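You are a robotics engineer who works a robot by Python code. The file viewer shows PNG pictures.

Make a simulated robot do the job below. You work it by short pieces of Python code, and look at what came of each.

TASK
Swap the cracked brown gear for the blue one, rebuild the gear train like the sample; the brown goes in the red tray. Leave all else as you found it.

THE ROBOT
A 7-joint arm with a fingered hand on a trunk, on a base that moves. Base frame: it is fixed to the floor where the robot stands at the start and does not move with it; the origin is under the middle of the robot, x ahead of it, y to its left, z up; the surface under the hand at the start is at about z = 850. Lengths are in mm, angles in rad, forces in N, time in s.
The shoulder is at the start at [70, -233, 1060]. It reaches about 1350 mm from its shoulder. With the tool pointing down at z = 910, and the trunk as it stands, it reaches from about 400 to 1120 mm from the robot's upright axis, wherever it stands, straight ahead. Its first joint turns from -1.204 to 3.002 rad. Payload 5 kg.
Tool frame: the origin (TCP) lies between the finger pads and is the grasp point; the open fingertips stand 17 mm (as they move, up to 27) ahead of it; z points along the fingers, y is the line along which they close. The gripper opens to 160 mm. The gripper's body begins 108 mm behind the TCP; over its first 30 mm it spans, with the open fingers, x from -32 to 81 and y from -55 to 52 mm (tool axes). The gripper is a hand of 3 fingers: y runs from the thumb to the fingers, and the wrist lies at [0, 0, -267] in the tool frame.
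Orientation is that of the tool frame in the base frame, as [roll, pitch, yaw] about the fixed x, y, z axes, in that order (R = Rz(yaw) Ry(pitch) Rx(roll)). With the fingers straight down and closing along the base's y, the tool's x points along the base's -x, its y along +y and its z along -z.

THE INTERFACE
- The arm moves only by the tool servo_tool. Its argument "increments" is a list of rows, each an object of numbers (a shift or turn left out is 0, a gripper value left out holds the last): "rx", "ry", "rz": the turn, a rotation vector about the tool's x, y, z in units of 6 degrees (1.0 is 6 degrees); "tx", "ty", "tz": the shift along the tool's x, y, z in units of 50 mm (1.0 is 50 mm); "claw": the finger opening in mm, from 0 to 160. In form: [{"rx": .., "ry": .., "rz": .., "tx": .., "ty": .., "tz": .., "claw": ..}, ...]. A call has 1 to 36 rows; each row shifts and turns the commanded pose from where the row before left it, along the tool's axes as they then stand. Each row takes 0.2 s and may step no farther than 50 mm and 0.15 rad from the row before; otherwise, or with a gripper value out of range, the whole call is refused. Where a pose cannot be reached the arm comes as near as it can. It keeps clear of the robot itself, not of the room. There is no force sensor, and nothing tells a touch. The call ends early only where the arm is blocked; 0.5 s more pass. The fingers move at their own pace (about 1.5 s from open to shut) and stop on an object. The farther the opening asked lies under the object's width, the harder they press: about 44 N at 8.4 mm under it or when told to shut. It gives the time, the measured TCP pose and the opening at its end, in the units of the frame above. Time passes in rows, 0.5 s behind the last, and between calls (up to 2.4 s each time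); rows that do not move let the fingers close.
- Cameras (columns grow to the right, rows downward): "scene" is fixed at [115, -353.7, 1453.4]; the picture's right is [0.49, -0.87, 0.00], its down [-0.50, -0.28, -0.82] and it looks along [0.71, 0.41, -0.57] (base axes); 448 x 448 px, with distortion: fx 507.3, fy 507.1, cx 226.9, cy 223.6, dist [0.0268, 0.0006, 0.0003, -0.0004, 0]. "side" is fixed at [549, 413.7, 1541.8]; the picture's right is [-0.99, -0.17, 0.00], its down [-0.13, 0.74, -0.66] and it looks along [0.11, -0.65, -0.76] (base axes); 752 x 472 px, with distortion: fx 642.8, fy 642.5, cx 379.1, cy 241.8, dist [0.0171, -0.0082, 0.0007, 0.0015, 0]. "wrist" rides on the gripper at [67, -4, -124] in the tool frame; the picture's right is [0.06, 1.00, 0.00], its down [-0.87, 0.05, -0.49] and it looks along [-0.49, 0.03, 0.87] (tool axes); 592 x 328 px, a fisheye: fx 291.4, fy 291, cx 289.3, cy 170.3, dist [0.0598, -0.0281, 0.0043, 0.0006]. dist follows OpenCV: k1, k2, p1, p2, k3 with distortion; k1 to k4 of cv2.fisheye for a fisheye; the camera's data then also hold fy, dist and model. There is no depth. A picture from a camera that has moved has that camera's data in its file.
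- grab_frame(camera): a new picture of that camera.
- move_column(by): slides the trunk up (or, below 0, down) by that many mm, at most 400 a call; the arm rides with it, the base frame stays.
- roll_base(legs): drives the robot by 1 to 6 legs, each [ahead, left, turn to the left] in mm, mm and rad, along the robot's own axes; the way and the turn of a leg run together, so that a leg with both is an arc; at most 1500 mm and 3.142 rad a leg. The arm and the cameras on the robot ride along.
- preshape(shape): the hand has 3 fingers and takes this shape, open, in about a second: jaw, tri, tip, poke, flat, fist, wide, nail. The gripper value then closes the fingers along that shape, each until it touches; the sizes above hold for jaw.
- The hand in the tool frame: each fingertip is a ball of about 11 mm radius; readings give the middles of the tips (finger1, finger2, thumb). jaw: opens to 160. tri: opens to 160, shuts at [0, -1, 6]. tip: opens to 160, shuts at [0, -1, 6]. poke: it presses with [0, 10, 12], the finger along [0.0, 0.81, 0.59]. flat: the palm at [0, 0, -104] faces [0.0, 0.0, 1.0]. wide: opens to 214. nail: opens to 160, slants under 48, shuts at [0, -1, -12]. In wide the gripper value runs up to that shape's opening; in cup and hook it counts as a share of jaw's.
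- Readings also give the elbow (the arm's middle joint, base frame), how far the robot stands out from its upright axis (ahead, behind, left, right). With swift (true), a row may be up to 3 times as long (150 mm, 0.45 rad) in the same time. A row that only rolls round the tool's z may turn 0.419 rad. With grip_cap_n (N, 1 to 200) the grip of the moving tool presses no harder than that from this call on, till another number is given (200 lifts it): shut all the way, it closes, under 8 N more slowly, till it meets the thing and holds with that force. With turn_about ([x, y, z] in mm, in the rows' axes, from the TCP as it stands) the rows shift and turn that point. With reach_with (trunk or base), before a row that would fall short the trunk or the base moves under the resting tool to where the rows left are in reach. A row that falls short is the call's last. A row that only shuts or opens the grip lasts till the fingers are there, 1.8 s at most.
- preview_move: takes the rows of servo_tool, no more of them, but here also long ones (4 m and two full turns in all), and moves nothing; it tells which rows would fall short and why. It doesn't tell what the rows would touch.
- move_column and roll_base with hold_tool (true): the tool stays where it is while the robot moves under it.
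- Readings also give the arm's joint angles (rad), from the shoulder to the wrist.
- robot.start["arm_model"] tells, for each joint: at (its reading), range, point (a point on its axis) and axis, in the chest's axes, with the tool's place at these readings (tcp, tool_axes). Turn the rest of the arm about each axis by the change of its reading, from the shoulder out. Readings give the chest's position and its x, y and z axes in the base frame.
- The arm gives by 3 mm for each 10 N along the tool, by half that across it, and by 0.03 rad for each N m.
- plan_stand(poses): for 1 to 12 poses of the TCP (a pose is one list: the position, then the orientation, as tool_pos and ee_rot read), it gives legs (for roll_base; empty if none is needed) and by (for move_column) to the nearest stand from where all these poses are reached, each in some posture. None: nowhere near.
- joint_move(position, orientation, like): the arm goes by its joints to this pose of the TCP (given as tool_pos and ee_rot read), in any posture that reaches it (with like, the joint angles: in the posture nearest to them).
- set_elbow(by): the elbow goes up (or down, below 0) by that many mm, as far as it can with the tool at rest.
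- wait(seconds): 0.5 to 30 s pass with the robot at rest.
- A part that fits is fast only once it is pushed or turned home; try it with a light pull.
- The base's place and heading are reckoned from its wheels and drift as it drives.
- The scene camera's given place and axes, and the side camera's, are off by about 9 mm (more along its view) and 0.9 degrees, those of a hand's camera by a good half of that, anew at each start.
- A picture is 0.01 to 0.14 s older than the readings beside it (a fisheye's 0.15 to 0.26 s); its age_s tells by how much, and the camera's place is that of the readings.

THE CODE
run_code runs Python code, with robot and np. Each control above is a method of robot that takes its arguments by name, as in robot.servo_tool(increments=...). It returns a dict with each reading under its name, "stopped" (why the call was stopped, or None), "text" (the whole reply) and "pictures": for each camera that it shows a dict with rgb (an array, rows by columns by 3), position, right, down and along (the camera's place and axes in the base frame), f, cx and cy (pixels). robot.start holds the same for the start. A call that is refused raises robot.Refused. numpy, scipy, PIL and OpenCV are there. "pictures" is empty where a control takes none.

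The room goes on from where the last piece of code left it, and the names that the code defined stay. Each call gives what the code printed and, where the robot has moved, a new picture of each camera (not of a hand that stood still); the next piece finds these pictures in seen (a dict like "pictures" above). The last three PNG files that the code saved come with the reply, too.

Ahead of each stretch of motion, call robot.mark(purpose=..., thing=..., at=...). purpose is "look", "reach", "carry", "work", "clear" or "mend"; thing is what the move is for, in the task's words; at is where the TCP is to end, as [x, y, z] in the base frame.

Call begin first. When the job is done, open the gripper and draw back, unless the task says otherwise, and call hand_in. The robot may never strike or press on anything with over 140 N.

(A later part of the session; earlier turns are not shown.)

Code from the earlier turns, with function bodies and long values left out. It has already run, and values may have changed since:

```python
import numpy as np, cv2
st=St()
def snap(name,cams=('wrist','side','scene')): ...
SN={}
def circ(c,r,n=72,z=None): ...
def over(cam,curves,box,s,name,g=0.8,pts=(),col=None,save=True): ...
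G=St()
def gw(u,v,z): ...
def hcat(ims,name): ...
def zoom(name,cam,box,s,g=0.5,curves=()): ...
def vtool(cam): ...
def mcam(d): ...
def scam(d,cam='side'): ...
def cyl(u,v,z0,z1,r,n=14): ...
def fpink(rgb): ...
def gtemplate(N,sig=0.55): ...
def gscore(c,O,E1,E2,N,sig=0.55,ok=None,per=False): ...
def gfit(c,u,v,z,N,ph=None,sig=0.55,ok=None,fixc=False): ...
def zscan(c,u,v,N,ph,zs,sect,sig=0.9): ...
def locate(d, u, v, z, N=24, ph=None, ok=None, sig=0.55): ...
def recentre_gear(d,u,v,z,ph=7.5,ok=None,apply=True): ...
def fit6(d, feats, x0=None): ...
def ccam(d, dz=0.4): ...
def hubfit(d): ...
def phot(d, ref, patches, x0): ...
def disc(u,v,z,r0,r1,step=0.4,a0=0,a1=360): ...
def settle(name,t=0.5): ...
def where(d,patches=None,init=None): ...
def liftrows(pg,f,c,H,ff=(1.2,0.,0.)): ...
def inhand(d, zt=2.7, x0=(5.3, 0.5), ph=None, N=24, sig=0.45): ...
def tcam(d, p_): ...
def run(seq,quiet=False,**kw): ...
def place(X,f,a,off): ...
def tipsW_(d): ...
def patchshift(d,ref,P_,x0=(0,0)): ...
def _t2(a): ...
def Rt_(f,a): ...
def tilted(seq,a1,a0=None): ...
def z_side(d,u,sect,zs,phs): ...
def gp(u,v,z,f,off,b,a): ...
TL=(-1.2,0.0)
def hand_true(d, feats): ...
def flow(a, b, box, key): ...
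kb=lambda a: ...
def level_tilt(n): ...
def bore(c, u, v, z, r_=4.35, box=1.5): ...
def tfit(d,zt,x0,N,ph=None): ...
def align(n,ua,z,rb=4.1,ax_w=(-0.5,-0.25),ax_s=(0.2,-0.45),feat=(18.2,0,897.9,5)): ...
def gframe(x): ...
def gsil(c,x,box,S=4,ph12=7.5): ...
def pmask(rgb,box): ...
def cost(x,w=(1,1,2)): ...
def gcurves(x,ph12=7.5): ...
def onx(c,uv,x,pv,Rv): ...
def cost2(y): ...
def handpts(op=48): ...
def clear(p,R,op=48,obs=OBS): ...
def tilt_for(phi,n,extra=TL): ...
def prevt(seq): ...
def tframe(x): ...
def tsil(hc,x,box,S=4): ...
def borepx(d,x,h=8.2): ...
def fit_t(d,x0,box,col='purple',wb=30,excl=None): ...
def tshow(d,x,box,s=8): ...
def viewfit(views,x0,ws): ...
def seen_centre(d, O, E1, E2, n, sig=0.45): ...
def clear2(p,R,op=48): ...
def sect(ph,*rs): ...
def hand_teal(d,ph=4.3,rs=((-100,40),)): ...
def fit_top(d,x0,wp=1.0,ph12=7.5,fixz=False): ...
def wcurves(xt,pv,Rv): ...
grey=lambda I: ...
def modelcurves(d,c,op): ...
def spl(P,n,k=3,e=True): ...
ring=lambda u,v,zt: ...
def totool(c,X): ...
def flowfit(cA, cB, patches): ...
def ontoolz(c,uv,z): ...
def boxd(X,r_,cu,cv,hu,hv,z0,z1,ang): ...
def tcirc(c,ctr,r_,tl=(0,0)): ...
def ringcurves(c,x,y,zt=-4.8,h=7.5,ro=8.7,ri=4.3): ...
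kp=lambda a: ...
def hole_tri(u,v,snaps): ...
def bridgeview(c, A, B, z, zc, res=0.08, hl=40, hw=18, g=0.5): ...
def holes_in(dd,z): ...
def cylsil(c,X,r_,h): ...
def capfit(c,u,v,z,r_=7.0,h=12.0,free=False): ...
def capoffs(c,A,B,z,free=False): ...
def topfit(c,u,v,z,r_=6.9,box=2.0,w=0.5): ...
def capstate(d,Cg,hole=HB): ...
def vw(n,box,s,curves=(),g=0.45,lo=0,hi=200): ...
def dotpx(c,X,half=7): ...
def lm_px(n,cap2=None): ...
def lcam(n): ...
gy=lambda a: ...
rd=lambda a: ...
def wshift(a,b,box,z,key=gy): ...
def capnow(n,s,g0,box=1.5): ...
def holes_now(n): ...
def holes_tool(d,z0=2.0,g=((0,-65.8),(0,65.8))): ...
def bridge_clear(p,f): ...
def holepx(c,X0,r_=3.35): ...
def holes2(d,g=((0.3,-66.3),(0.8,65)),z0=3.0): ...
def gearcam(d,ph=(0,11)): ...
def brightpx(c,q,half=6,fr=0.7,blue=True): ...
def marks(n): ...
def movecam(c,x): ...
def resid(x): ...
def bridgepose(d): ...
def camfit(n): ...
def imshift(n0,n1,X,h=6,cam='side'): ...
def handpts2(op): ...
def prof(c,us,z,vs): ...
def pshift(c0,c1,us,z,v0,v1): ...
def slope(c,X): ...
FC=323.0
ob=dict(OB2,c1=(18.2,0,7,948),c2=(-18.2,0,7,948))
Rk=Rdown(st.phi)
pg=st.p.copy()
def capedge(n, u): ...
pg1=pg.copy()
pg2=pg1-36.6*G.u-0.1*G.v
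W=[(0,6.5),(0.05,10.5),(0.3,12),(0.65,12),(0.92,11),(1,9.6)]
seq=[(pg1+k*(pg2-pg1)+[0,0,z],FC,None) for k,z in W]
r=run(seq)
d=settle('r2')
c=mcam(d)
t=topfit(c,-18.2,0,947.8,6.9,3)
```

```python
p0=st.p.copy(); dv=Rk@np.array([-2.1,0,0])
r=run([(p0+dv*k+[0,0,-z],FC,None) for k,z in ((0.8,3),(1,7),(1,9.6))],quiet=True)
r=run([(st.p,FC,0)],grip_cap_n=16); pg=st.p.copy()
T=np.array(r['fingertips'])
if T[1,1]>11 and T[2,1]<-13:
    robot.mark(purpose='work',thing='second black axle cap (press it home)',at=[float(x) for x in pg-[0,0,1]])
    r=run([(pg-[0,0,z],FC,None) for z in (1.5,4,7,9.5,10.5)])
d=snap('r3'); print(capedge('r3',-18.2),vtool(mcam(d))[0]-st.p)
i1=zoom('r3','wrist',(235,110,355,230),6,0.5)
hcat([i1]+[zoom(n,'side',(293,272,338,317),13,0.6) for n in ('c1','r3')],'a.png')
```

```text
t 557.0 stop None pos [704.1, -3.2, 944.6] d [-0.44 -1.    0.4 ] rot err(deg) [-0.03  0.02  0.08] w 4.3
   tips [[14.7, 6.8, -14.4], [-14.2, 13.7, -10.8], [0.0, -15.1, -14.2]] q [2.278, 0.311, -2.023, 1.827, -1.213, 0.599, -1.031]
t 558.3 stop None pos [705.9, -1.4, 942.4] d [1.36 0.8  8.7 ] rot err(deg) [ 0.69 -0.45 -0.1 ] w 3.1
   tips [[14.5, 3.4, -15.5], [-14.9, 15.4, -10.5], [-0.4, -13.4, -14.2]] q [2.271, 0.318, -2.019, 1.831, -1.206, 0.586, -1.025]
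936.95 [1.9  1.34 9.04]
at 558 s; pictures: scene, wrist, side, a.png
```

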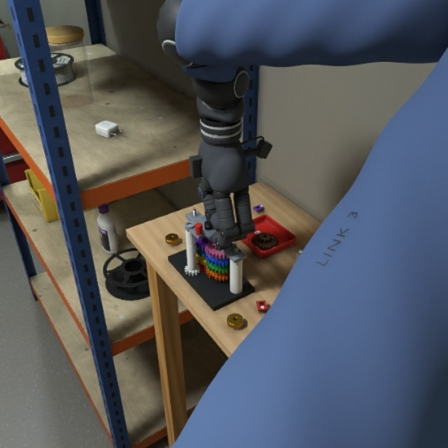

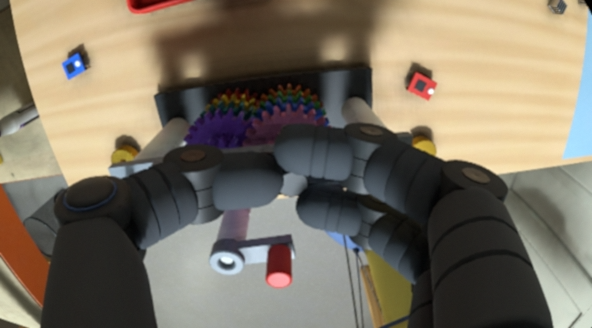

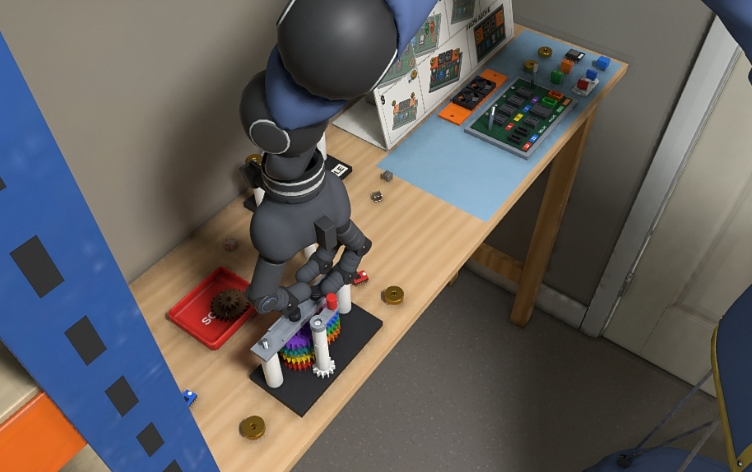

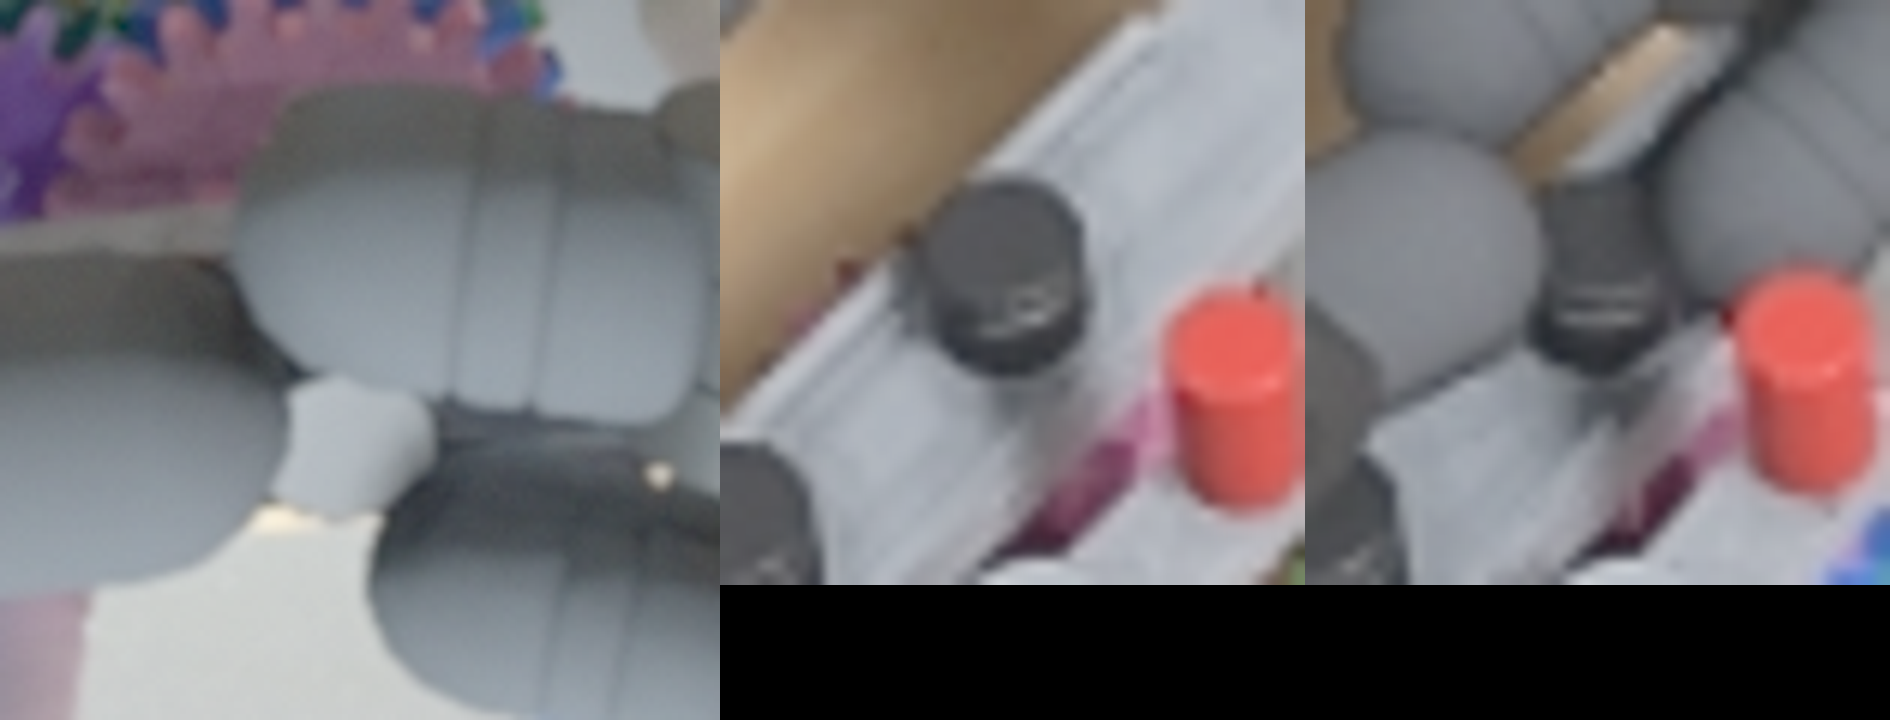

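```python
robot.mark(purpose='work',thing='second black axle cap (light pull to check the fit)',at=[float(x) for x in pg+[0,0,3.2]])
r=run([(pg-[0,0,z],FC,None) for z in (8,5,3)],quiet=True)
r=run([(pg+[0,0,z],FC,None) for z in (-2,-0.5,1.0,2.3,3.2)],grip_cap_n=3)
d=snap('r4'); print(capedge('r4',-18.2),vtool(mcam(d))[0]-st.p)
i1=zoom('r4','wrist',(235,110,355,230),6,0.5)
hcat([i1]+[zoom(n,'side',(293,272,338,317),13,0.6) for n in ('r3','r4')],'a.png')
```

```text
t 560.4 stop None pos [701.8, -2.8, 947.1] d [-2.74 -0.6  -0.3 ] rot err(deg) [ 0.11 -0.08  0.19] w 2.3
   tips [[14.8, 8.4, -12.3], [-15.3, 12.2, -10.8], [-0.8, -15.5, -14.3]] q [2.279, 0.311, -2.018, 1.829, -1.22, 0.6, -1.031]
939.6 [-1.23  0.8  -0.27]
at 560 s; pictures: scene, wrist, side, a.png
```

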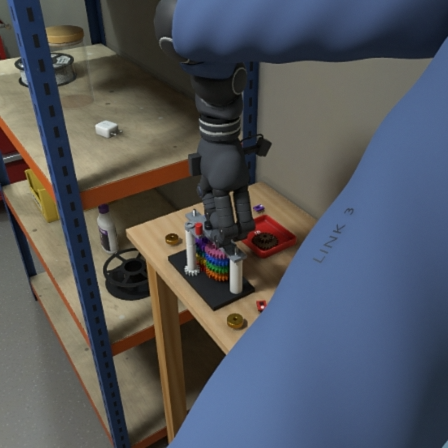

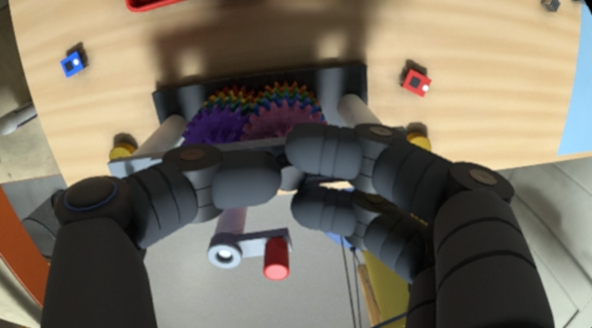

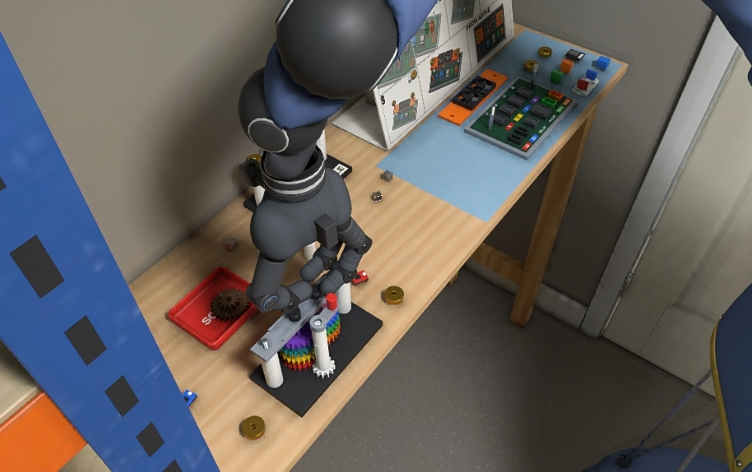

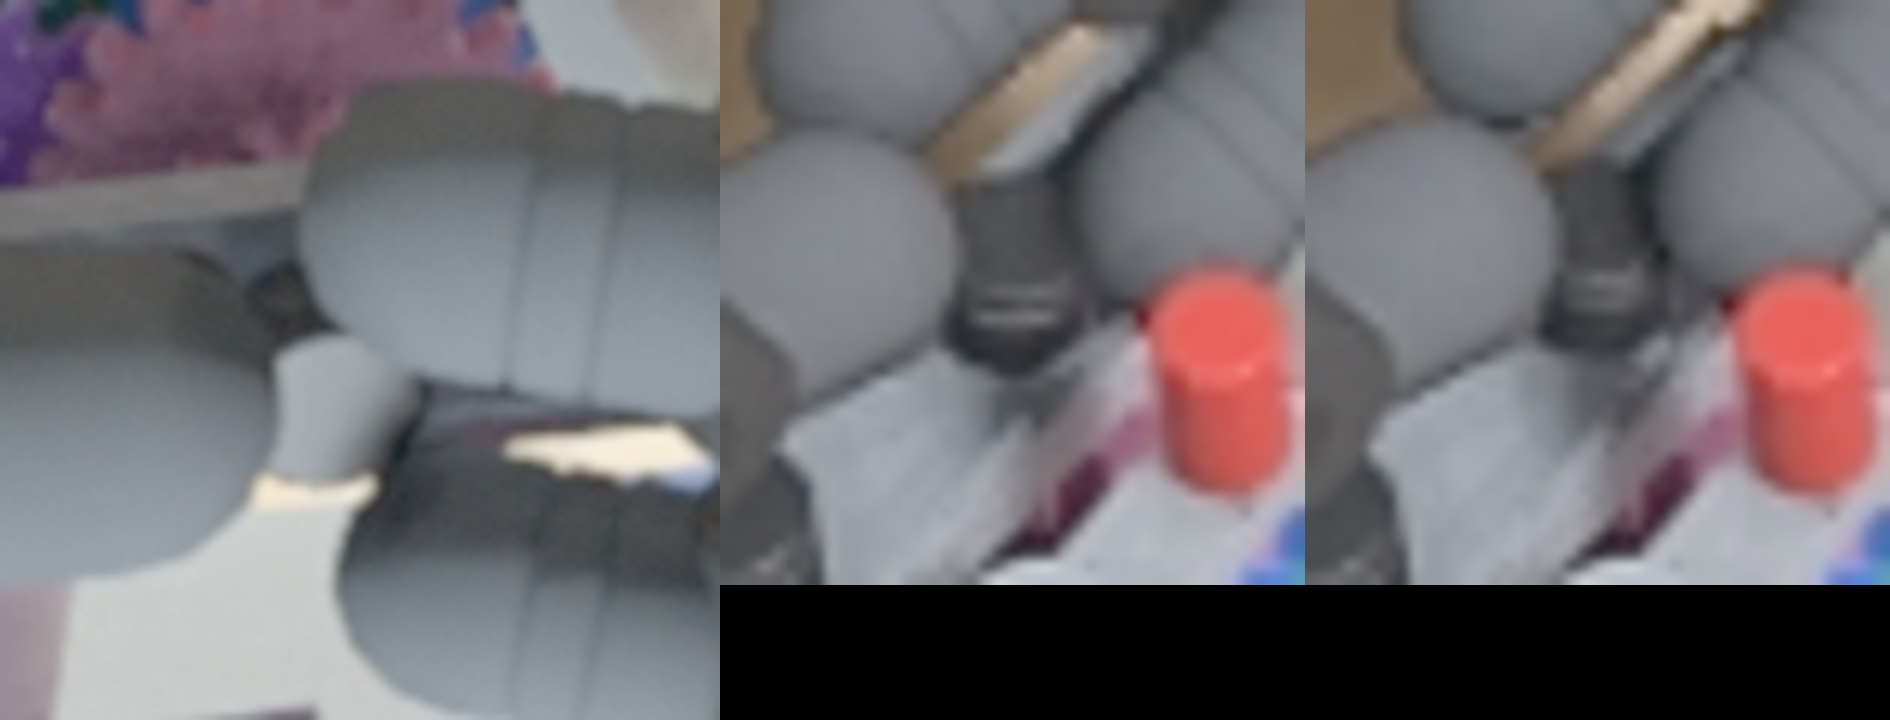

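```python
for n in ('q7','q9','r0','r1','r2','r3','r4'):
    try:
        c=camfit(n); u=18.2 if n in ('q7','q9','r0','r1') else -18.2
        print('    axle in tool',np.round(totool(c,gw(u,0,947))[0],2))
    except Exception as e: print(n,e)
c=camfit('r4')
a=over(c,[circ(gw(-18.2,0,949.9),6.9),circ(gw(-18.2,0,938.2),6.9),circ(gw(-18.2,0,935.3),3)],(260,140,330,210),13,'a.png',0.45,save=False)
b=over(scam(SN['r4']),[circ(gw(-18.2,0,949.9),6.9),circ(gw(-18.2,0,938.2),6.9)],(300,278,330,308),30,'a.png',0.5,save=False)
hcat([a,b],'a.png')
c=camfit('c1')
a=over(c,[circ(gw(-18.2,0,947),6.9),circ(gw(-18.2,0,935.3),6.9),circ(gw(-18.2,0,935.3),3)],(295,140,365,210),13,'a.png',0.45,save=False)
b=over(scam(SN['c1']),[circ(gw(-18.2,0,947),6.9),circ(gw(-18.2,0,935.3),6.9)],(300,278,330,308),30,'a.png',0.5,save=False)
hcat([a,b],'b.png')
```

```text
q7 hand [ 16.38  -5.83 943.8 ] cmd [ 16.94  -6.87 944.2 ] 4.3
    axle in tool [-6.06 -0.72 -3.21]
q9 hand [ 17.87  -5.59 939.64] cmd [ 16.94  -6.87 933.7 ] 2.7
    axle in tool [-5.6   0.79 -7.32]
r0 hand [ 16.36  -5.76 941.74] cmd [ 16.94  -6.87 943.7 ] 5.0
    axle in tool [-6.01 -0.71 -5.26]
r1 hand [ 16.29  -5.65 943.42] cmd [ 16.94  -6.87 946.7 ] 4.9
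    axle in tool [-5.89 -0.83 -3.6 ]
r2 hand [-20.33  -7.44 952.05] cmd [-19.64  -6.97 953.8 ] 5.6
    axle in tool [-7.7  -0.9   5.04]
r3 hand [-17.59  -5.66 941.7 ] cmd [-19.24  -4.87 933.7 ] 3.9
    axle in tool [-5.48  1.62 -5.27]
r4 hand [-18.95  -4.04 945.24] cmd [-19.24  -4.87 947.4 ] 5.1
    axle in tool [-4.11 -0.01 -1.75]
r4 hand [-18.95  -4.04 945.24] cmd [-19.24  -4.87 947.4 ] 5.1
c1 hand [  0.07  -0.53 936.44] cmd [ -0.26  -0.03 936.  ] 0.8
at 560 s; pictures: a.png, b.png
```

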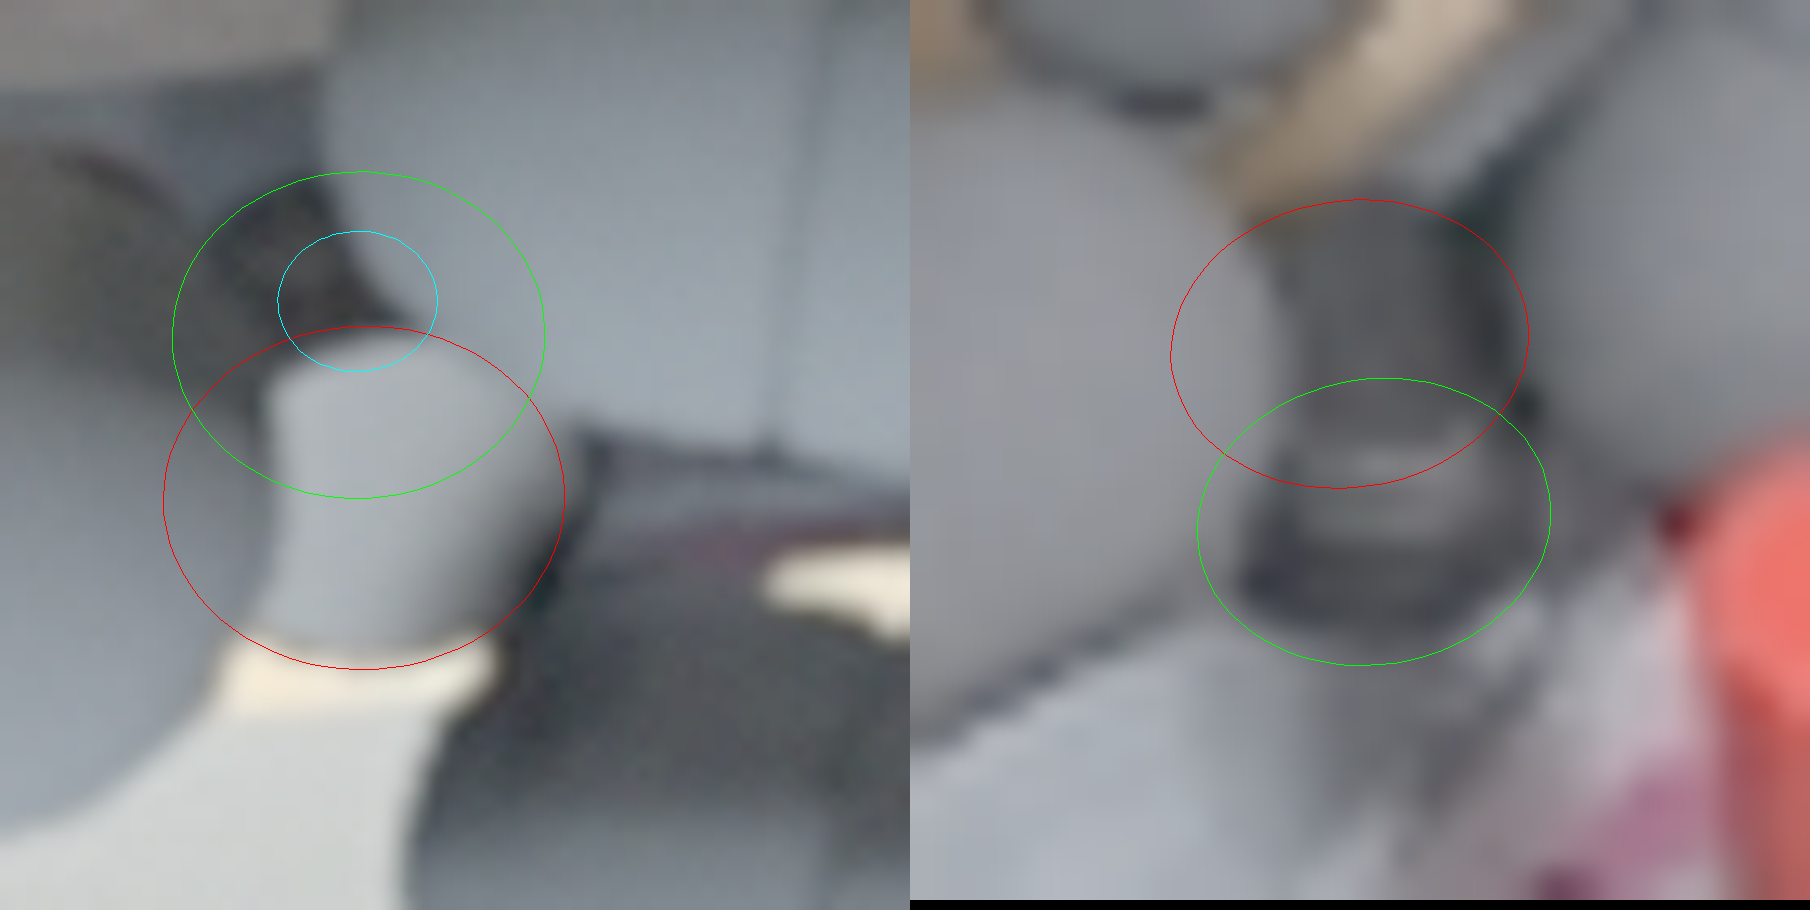

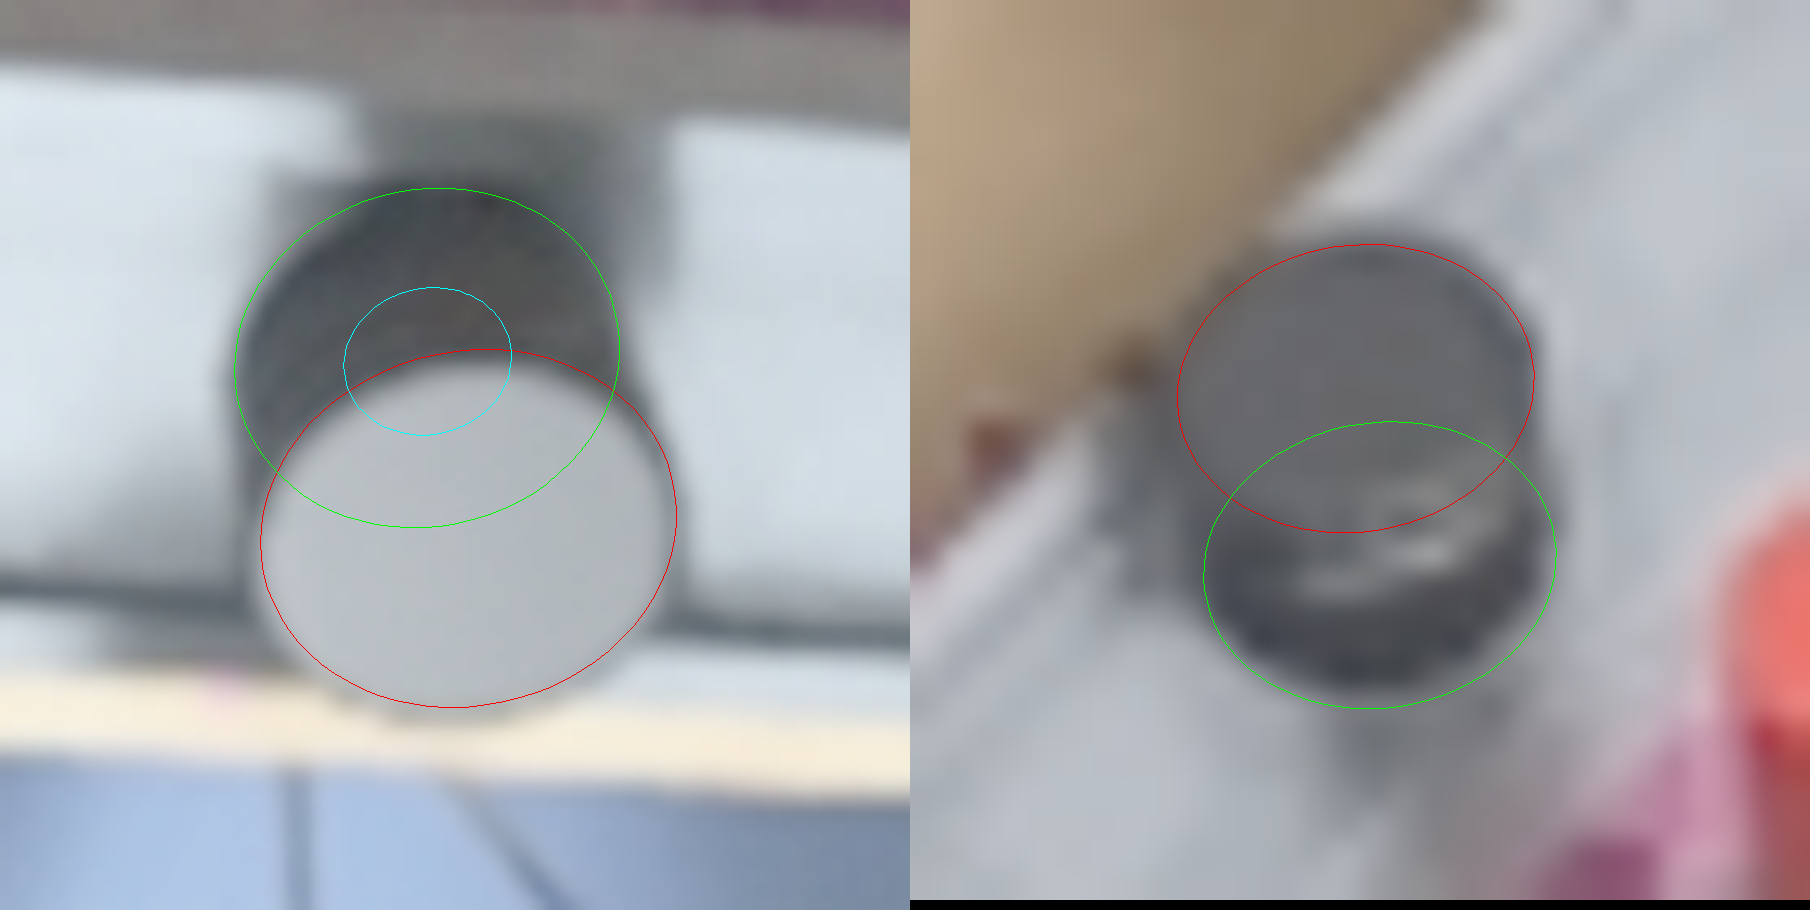

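```python
robot.mark(purpose='work',thing='second black axle cap (lift clear, press it home again)',at=[float(x) for x in pg-[0,0,1]])
r=run([(pg+[0,0,z],FC,None) for z in (5.2,6.8)])
d=snap('r5'); print(vtool(mcam(d))[0]-st.p); c=camfit('r5'); print(totool(c,gw(-18.2,0,947)))
a=over(c,[circ(gw(-18.2,0,953.4),6.9),circ(gw(-18.2,0,941.7),6.9),circ(gw(-18.2,0,935.3),3)],(260,140,330,210),13,'a.png',0.45,save=False)
b=over(scam(SN['r5']),[circ(gw(-18.2,0,953.4),6.9),circ(gw(-18.2,0,941.7),6.9)],(300,278,330,308),30,'a.png',0.5,save=False)
hcat([a,b],'a.png')
```

```text
t 561.1 stop None pos [702.3, -3.8, 950.2] d [-2.24 -1.6  -0.8 ] rot err(deg) [ 0.11 -0.08  0.08] w 1.7
   tips [[14.8, 8.4, -12.3], [-14.8, 12.3, -10.2], [0.0, -13.4, -13.6]] q [2.283, 0.311, -2.016, 1.826, -1.223, 0.606, -1.035]
[-1.02  0.75 -0.19]
r5 hand [-18.48  -3.77 950.2 ] cmd [-19.24  -4.87 951.  ] 118.9
[[-3.77  0.31  3.19]]
at 561 s; pictures: scene, wrist, side, a.png
```

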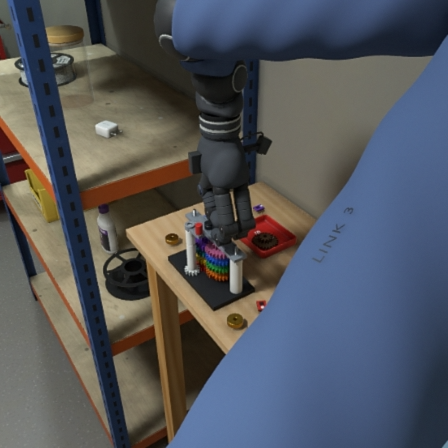

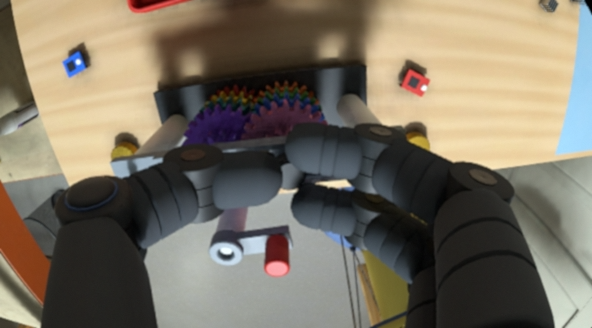

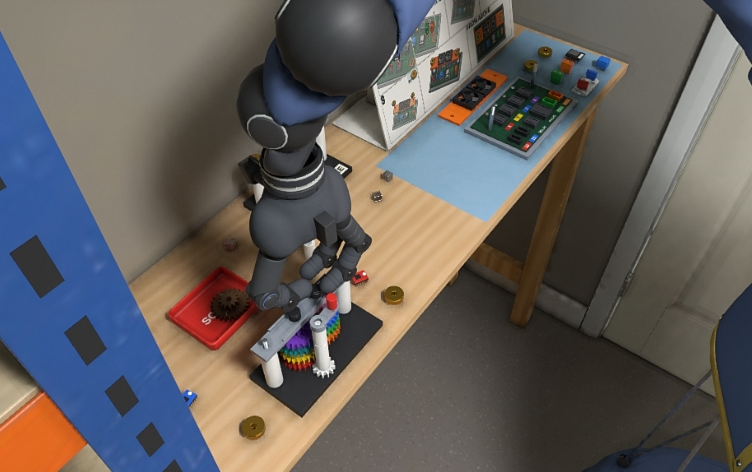

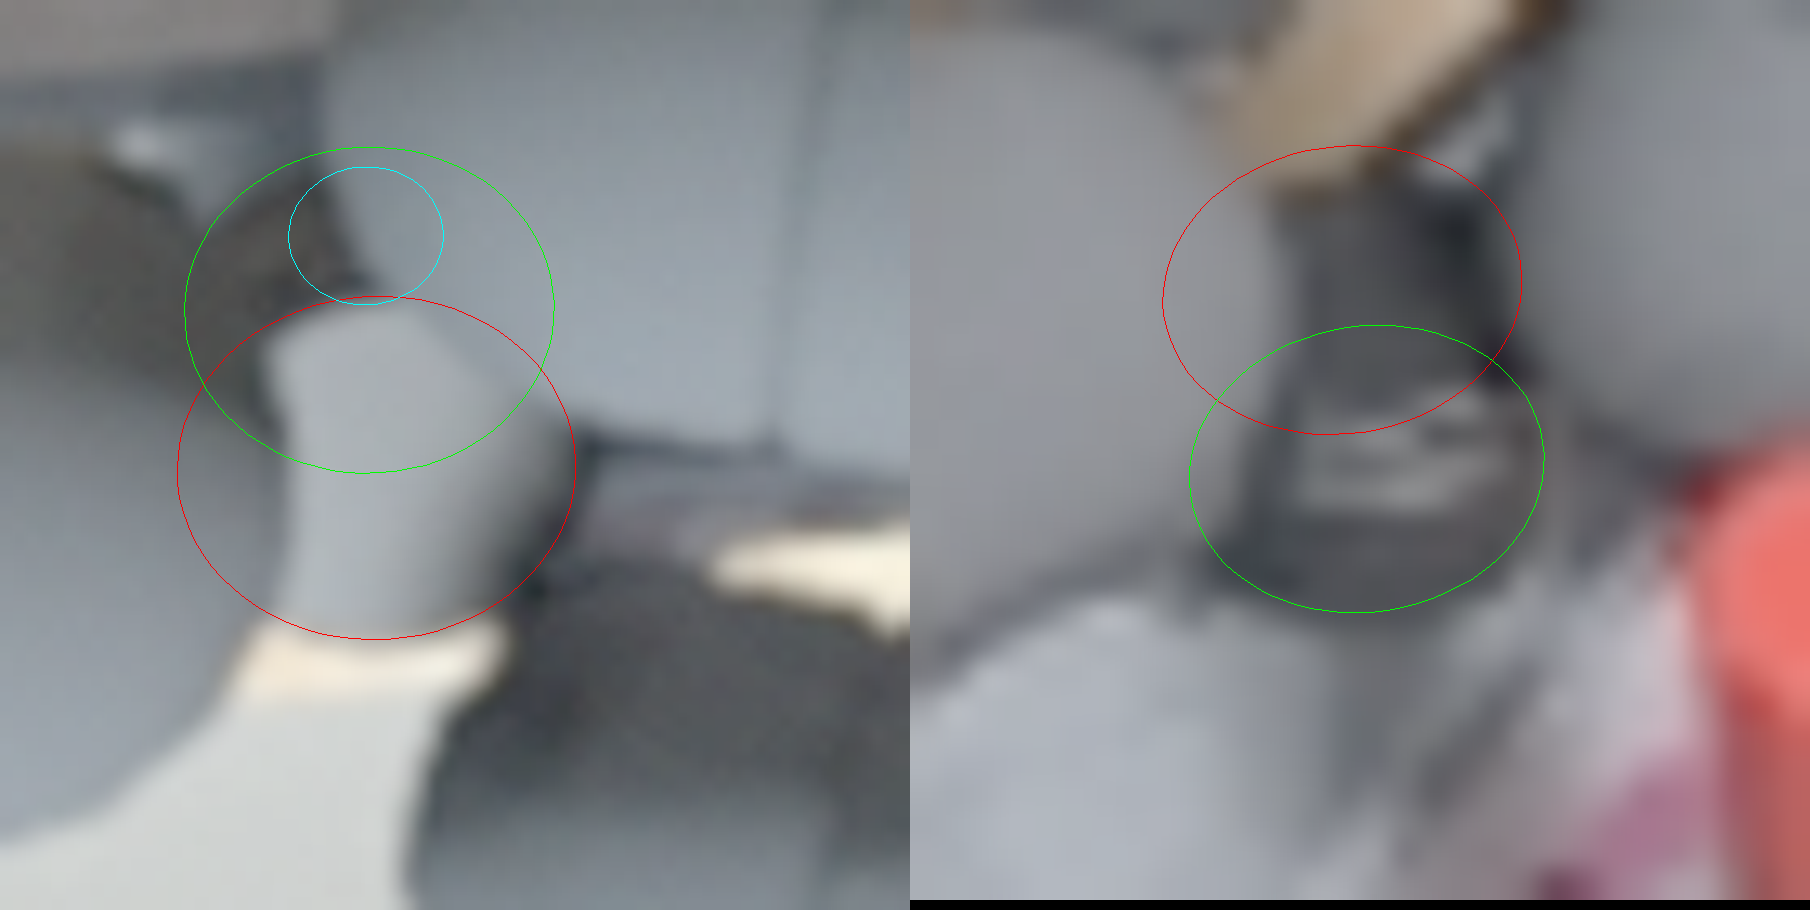

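```python
r=run([(pg+[0,0,z],FC,None) for z in (5,2.5,0.5,-0.5)])
d=snap('r6'); print(capedge('r6',-18.2))
r=run([(pg+[0,0,z],FC,0) for z in (-0.6,-2,-4,-6.5,-8.5,-9.5)],grip_cap_n=16)
d=snap('r7'); print(capedge('r7',-18.2),vtool(mcam(d))[0]-st.p)
hcat([zoom(n,'side',(296,274,332,310),13,0.6) for n in ('c1','r3','r6','r7')],'a.png')
hcat([zoom(n,'wrist',(255,140,335,220),7,0.5) for n in ('r3','r6','r7')],'b.png')
```

```text
t 562.2 stop None pos [704.1, -3.0, 946.5] d [-0.44 -0.8   2.8 ] rot err(deg) [ 0.03 -0.09  0.13] w 2.8
   tips [[14.8, 8.4, -12.3], [-15.0, 12.1, -11.8], [0.0, -13.4, -13.6]] q [2.276, 0.311, -2.016, 1.826, -1.22, 0.599, -1.033]
938.35
t 563.4 stop None pos [702.4, -2.9, 944.0] d [-2.14 -0.7   9.3 ] rot err(deg) [ 0.16 -0.4   0.08] w 4.3
   tips [[14.9, 7.2, -13.0], [-14.9, 11.7, -12.6], [0.5, -14.3, -14.7]] q [2.279, 0.307, -2.028, 1.829, -1.204, 0.595, -1.026]
936.65 [ 0.41  1.58 10.02]
at 563 s; pictures: scene, wrist, side, a.png, b.png
```

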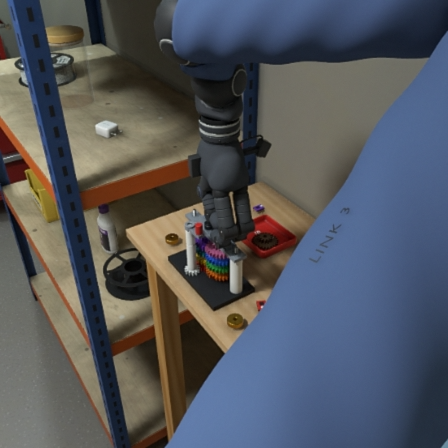

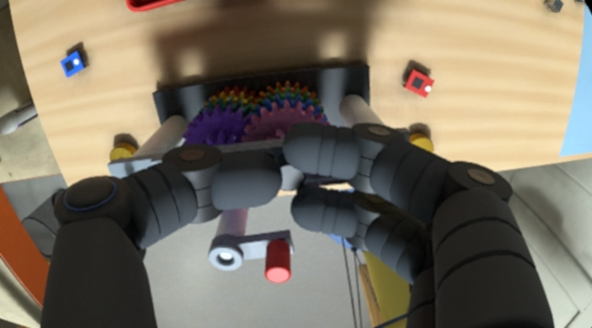

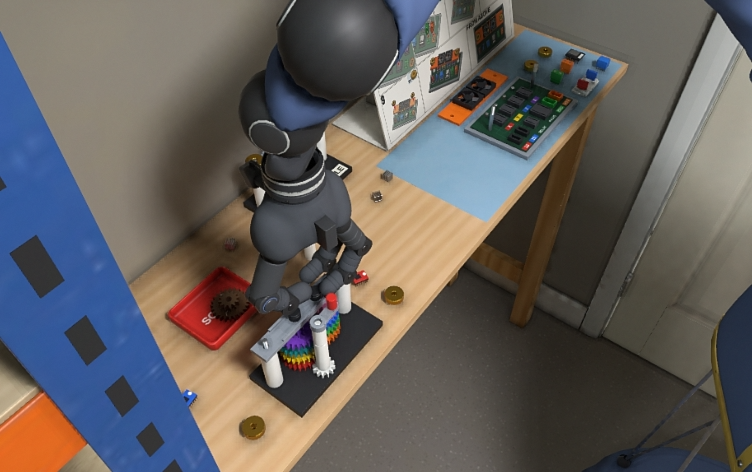

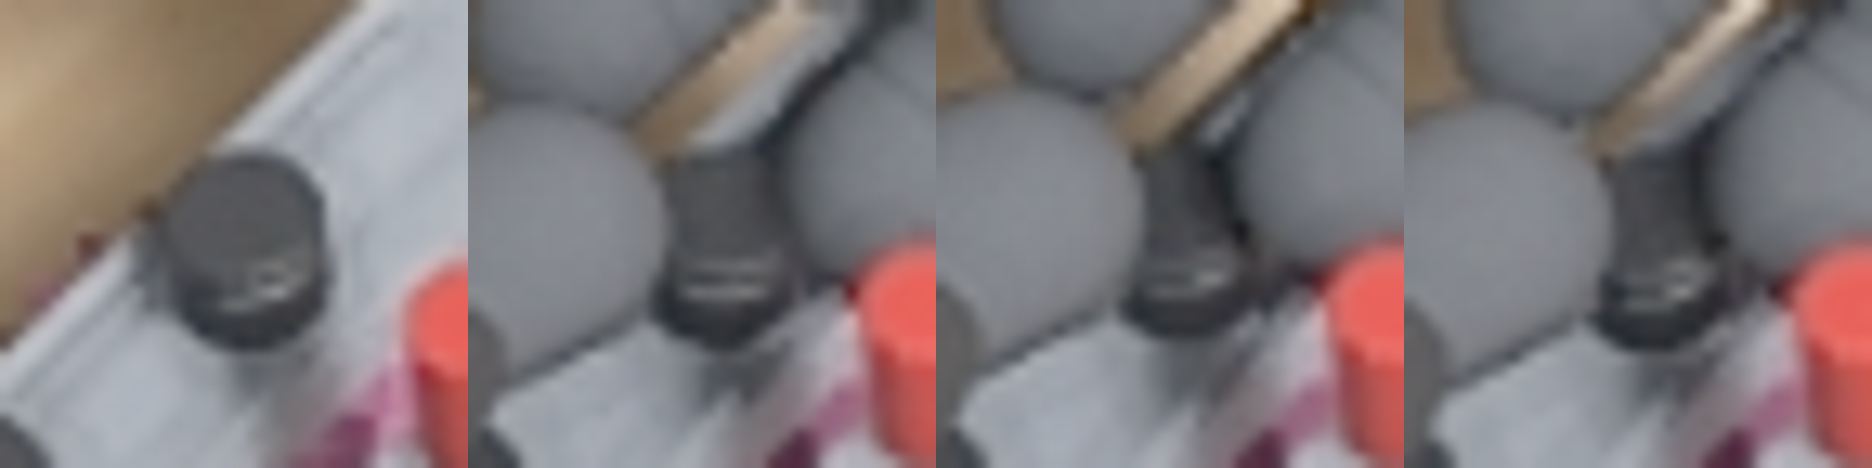

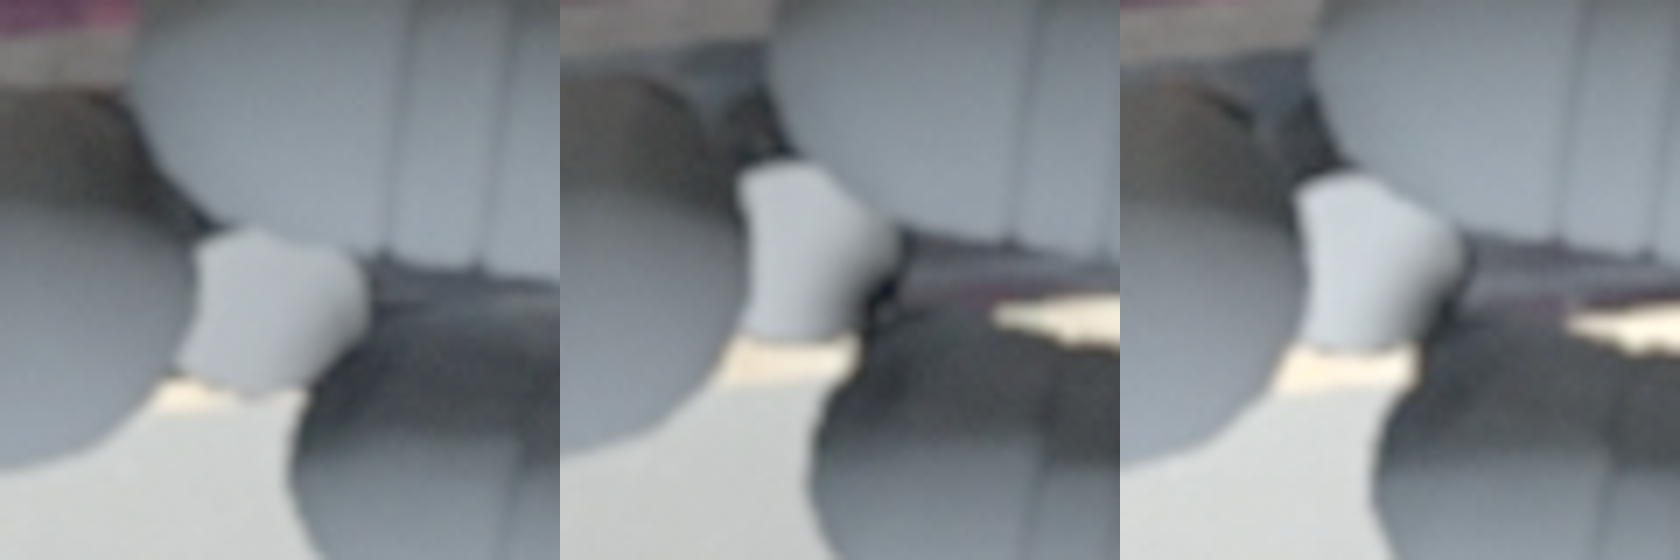

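```python
robot.mark(purpose='work',thing='second black axle cap (light pull to check the fit)',at=[float(x) for x in pg+[0,0,3.0]])
r=run([(pg+[0,0,z],FC,None) for z in (-7,-3.5,-1,-0.2)],quiet=True)
r=run([(st.p,FC,0),(st.p,FC,None)],grip_cap_n=2)
r=run([(pg+[0,0,z],FC,None) for z in (1,2,3.0)])
d=snap('r8'); print(capedge('r8',-18.2),vtool(mcam(d))[0]-st.p)
hcat([zoom(n,'side',(296,274,332,310),13,0.6) for n in ('c1','r7','r8')],'a.png')
hcat([zoom(n,'wrist',(255,140,335,220),7,0.5) for n in ('r7','r8')],'b.png')
```

```text
t 564.8 stop None pos [703.5, -2.0, 945.5] d [-1.04  0.2   1.5 ] rot err(deg) [-0.03 -0.27  0.13] w 1.8
   tips [[14.9, 7.2, -13.0], [-15.2, 11.7, -11.8], [-0.2, -13.8, -14.2]] q [2.283, 0.305, -2.026, 1.827, -1.21, 0.6, -1.03]
t 565.8 stop None pos [702.8, -2.3, 946.0] d [-1.74 -0.1  -1.2 ] rot err(deg) [-0.1  -0.36  0.13] w 1.4
   tips [[15.5, 7.9, -13.0], [-14.3, 10.1, -11.0], [-0.4, -14.8, -13.1]] q [2.286, 0.307, -2.026, 1.831, -1.211, 0.6, -1.03]
936.75 [-0.59  1.01 -0.8 ]
at 566 s; pictures: scene, wrist, side, a.png, b.png
```

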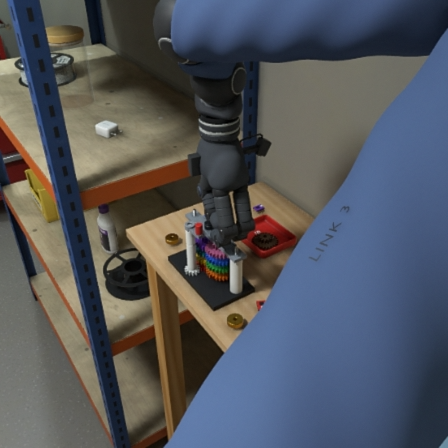

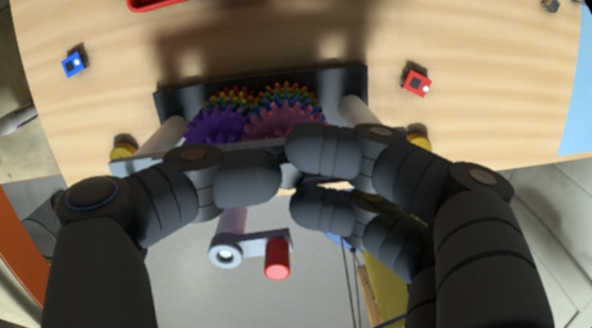

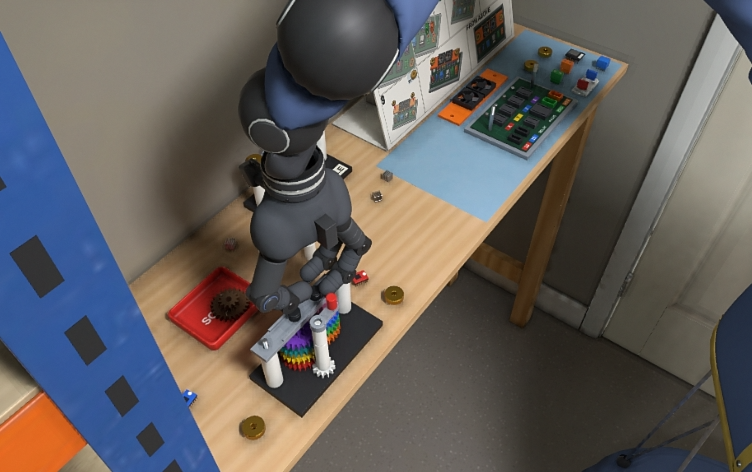

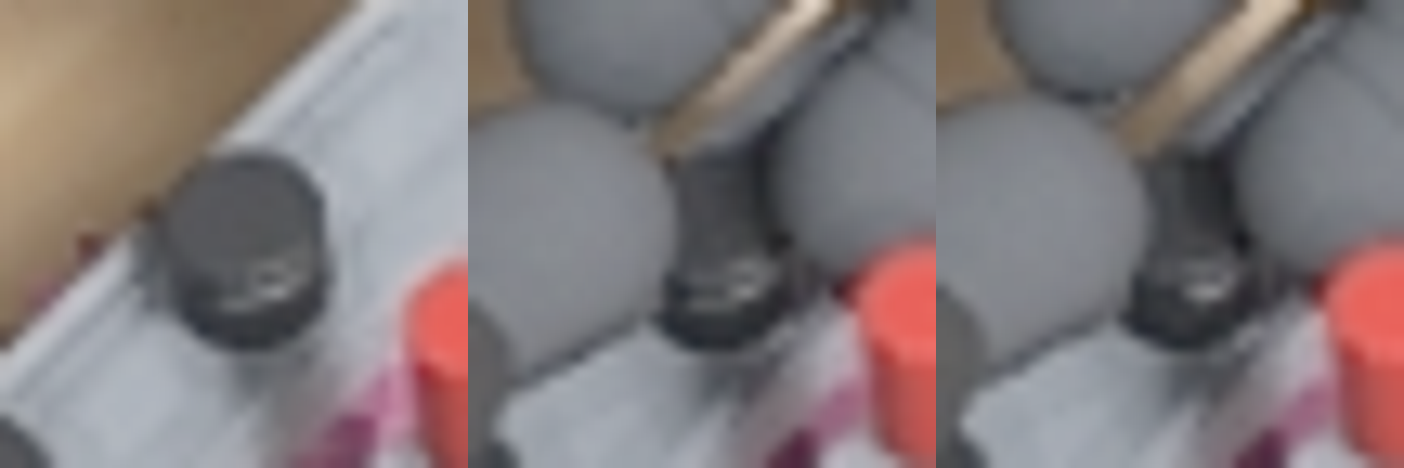

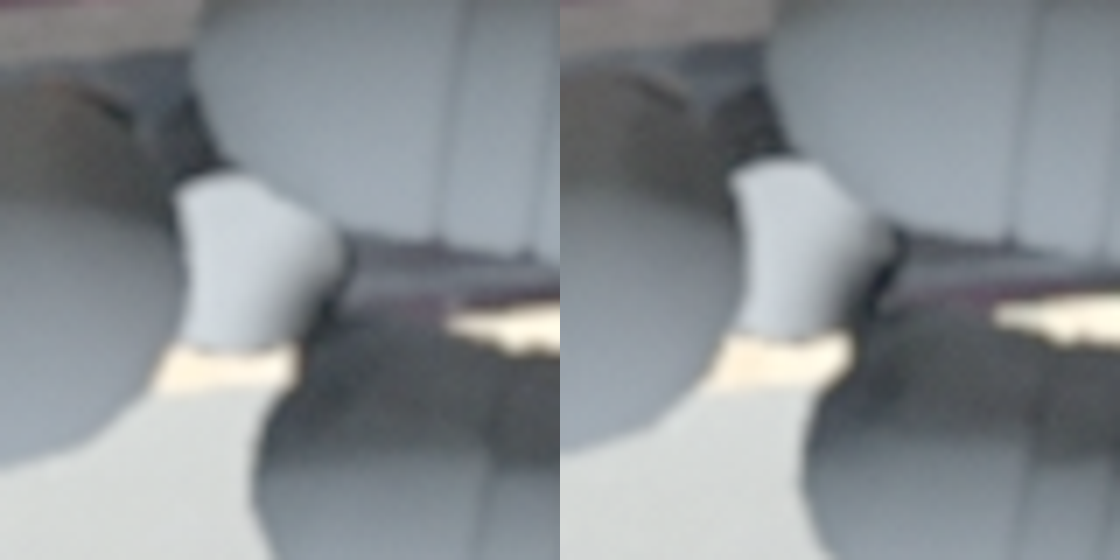

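```python
r=run([(pg+[0,0,z],FC,None) for z in (3.9,4.8)])
d=snap('r9'); print(capedge('r9',-18.2),vtool(mcam(d))[0]-st.p)
hcat([zoom(n,'side',(296,274,332,310),13,0.6) for n in ('c1','r8','r9')],'a.png')
hcat([zoom(n,'wrist',(255,140,335,220),7,0.5) for n in ('r8','r9')],'b.png')
```

```text
t 566.4 stop None pos [702.6, -2.4, 946.3] d [-1.94 -0.2  -2.7 ] rot err(deg) [-0.1  -0.36  0.13] w 1.4
   tips [[15.5, 7.9, -13.0], [-14.3, 10.1, -11.0], [-0.4, -14.8, -13.1]] q [2.286, 0.307, -2.025, 1.831, -1.211, 0.6, -1.028]
936.7 [-0.72  0.89 -2.23]
at 566 s; pictures: scene, wrist, side, a.png, b.png
```

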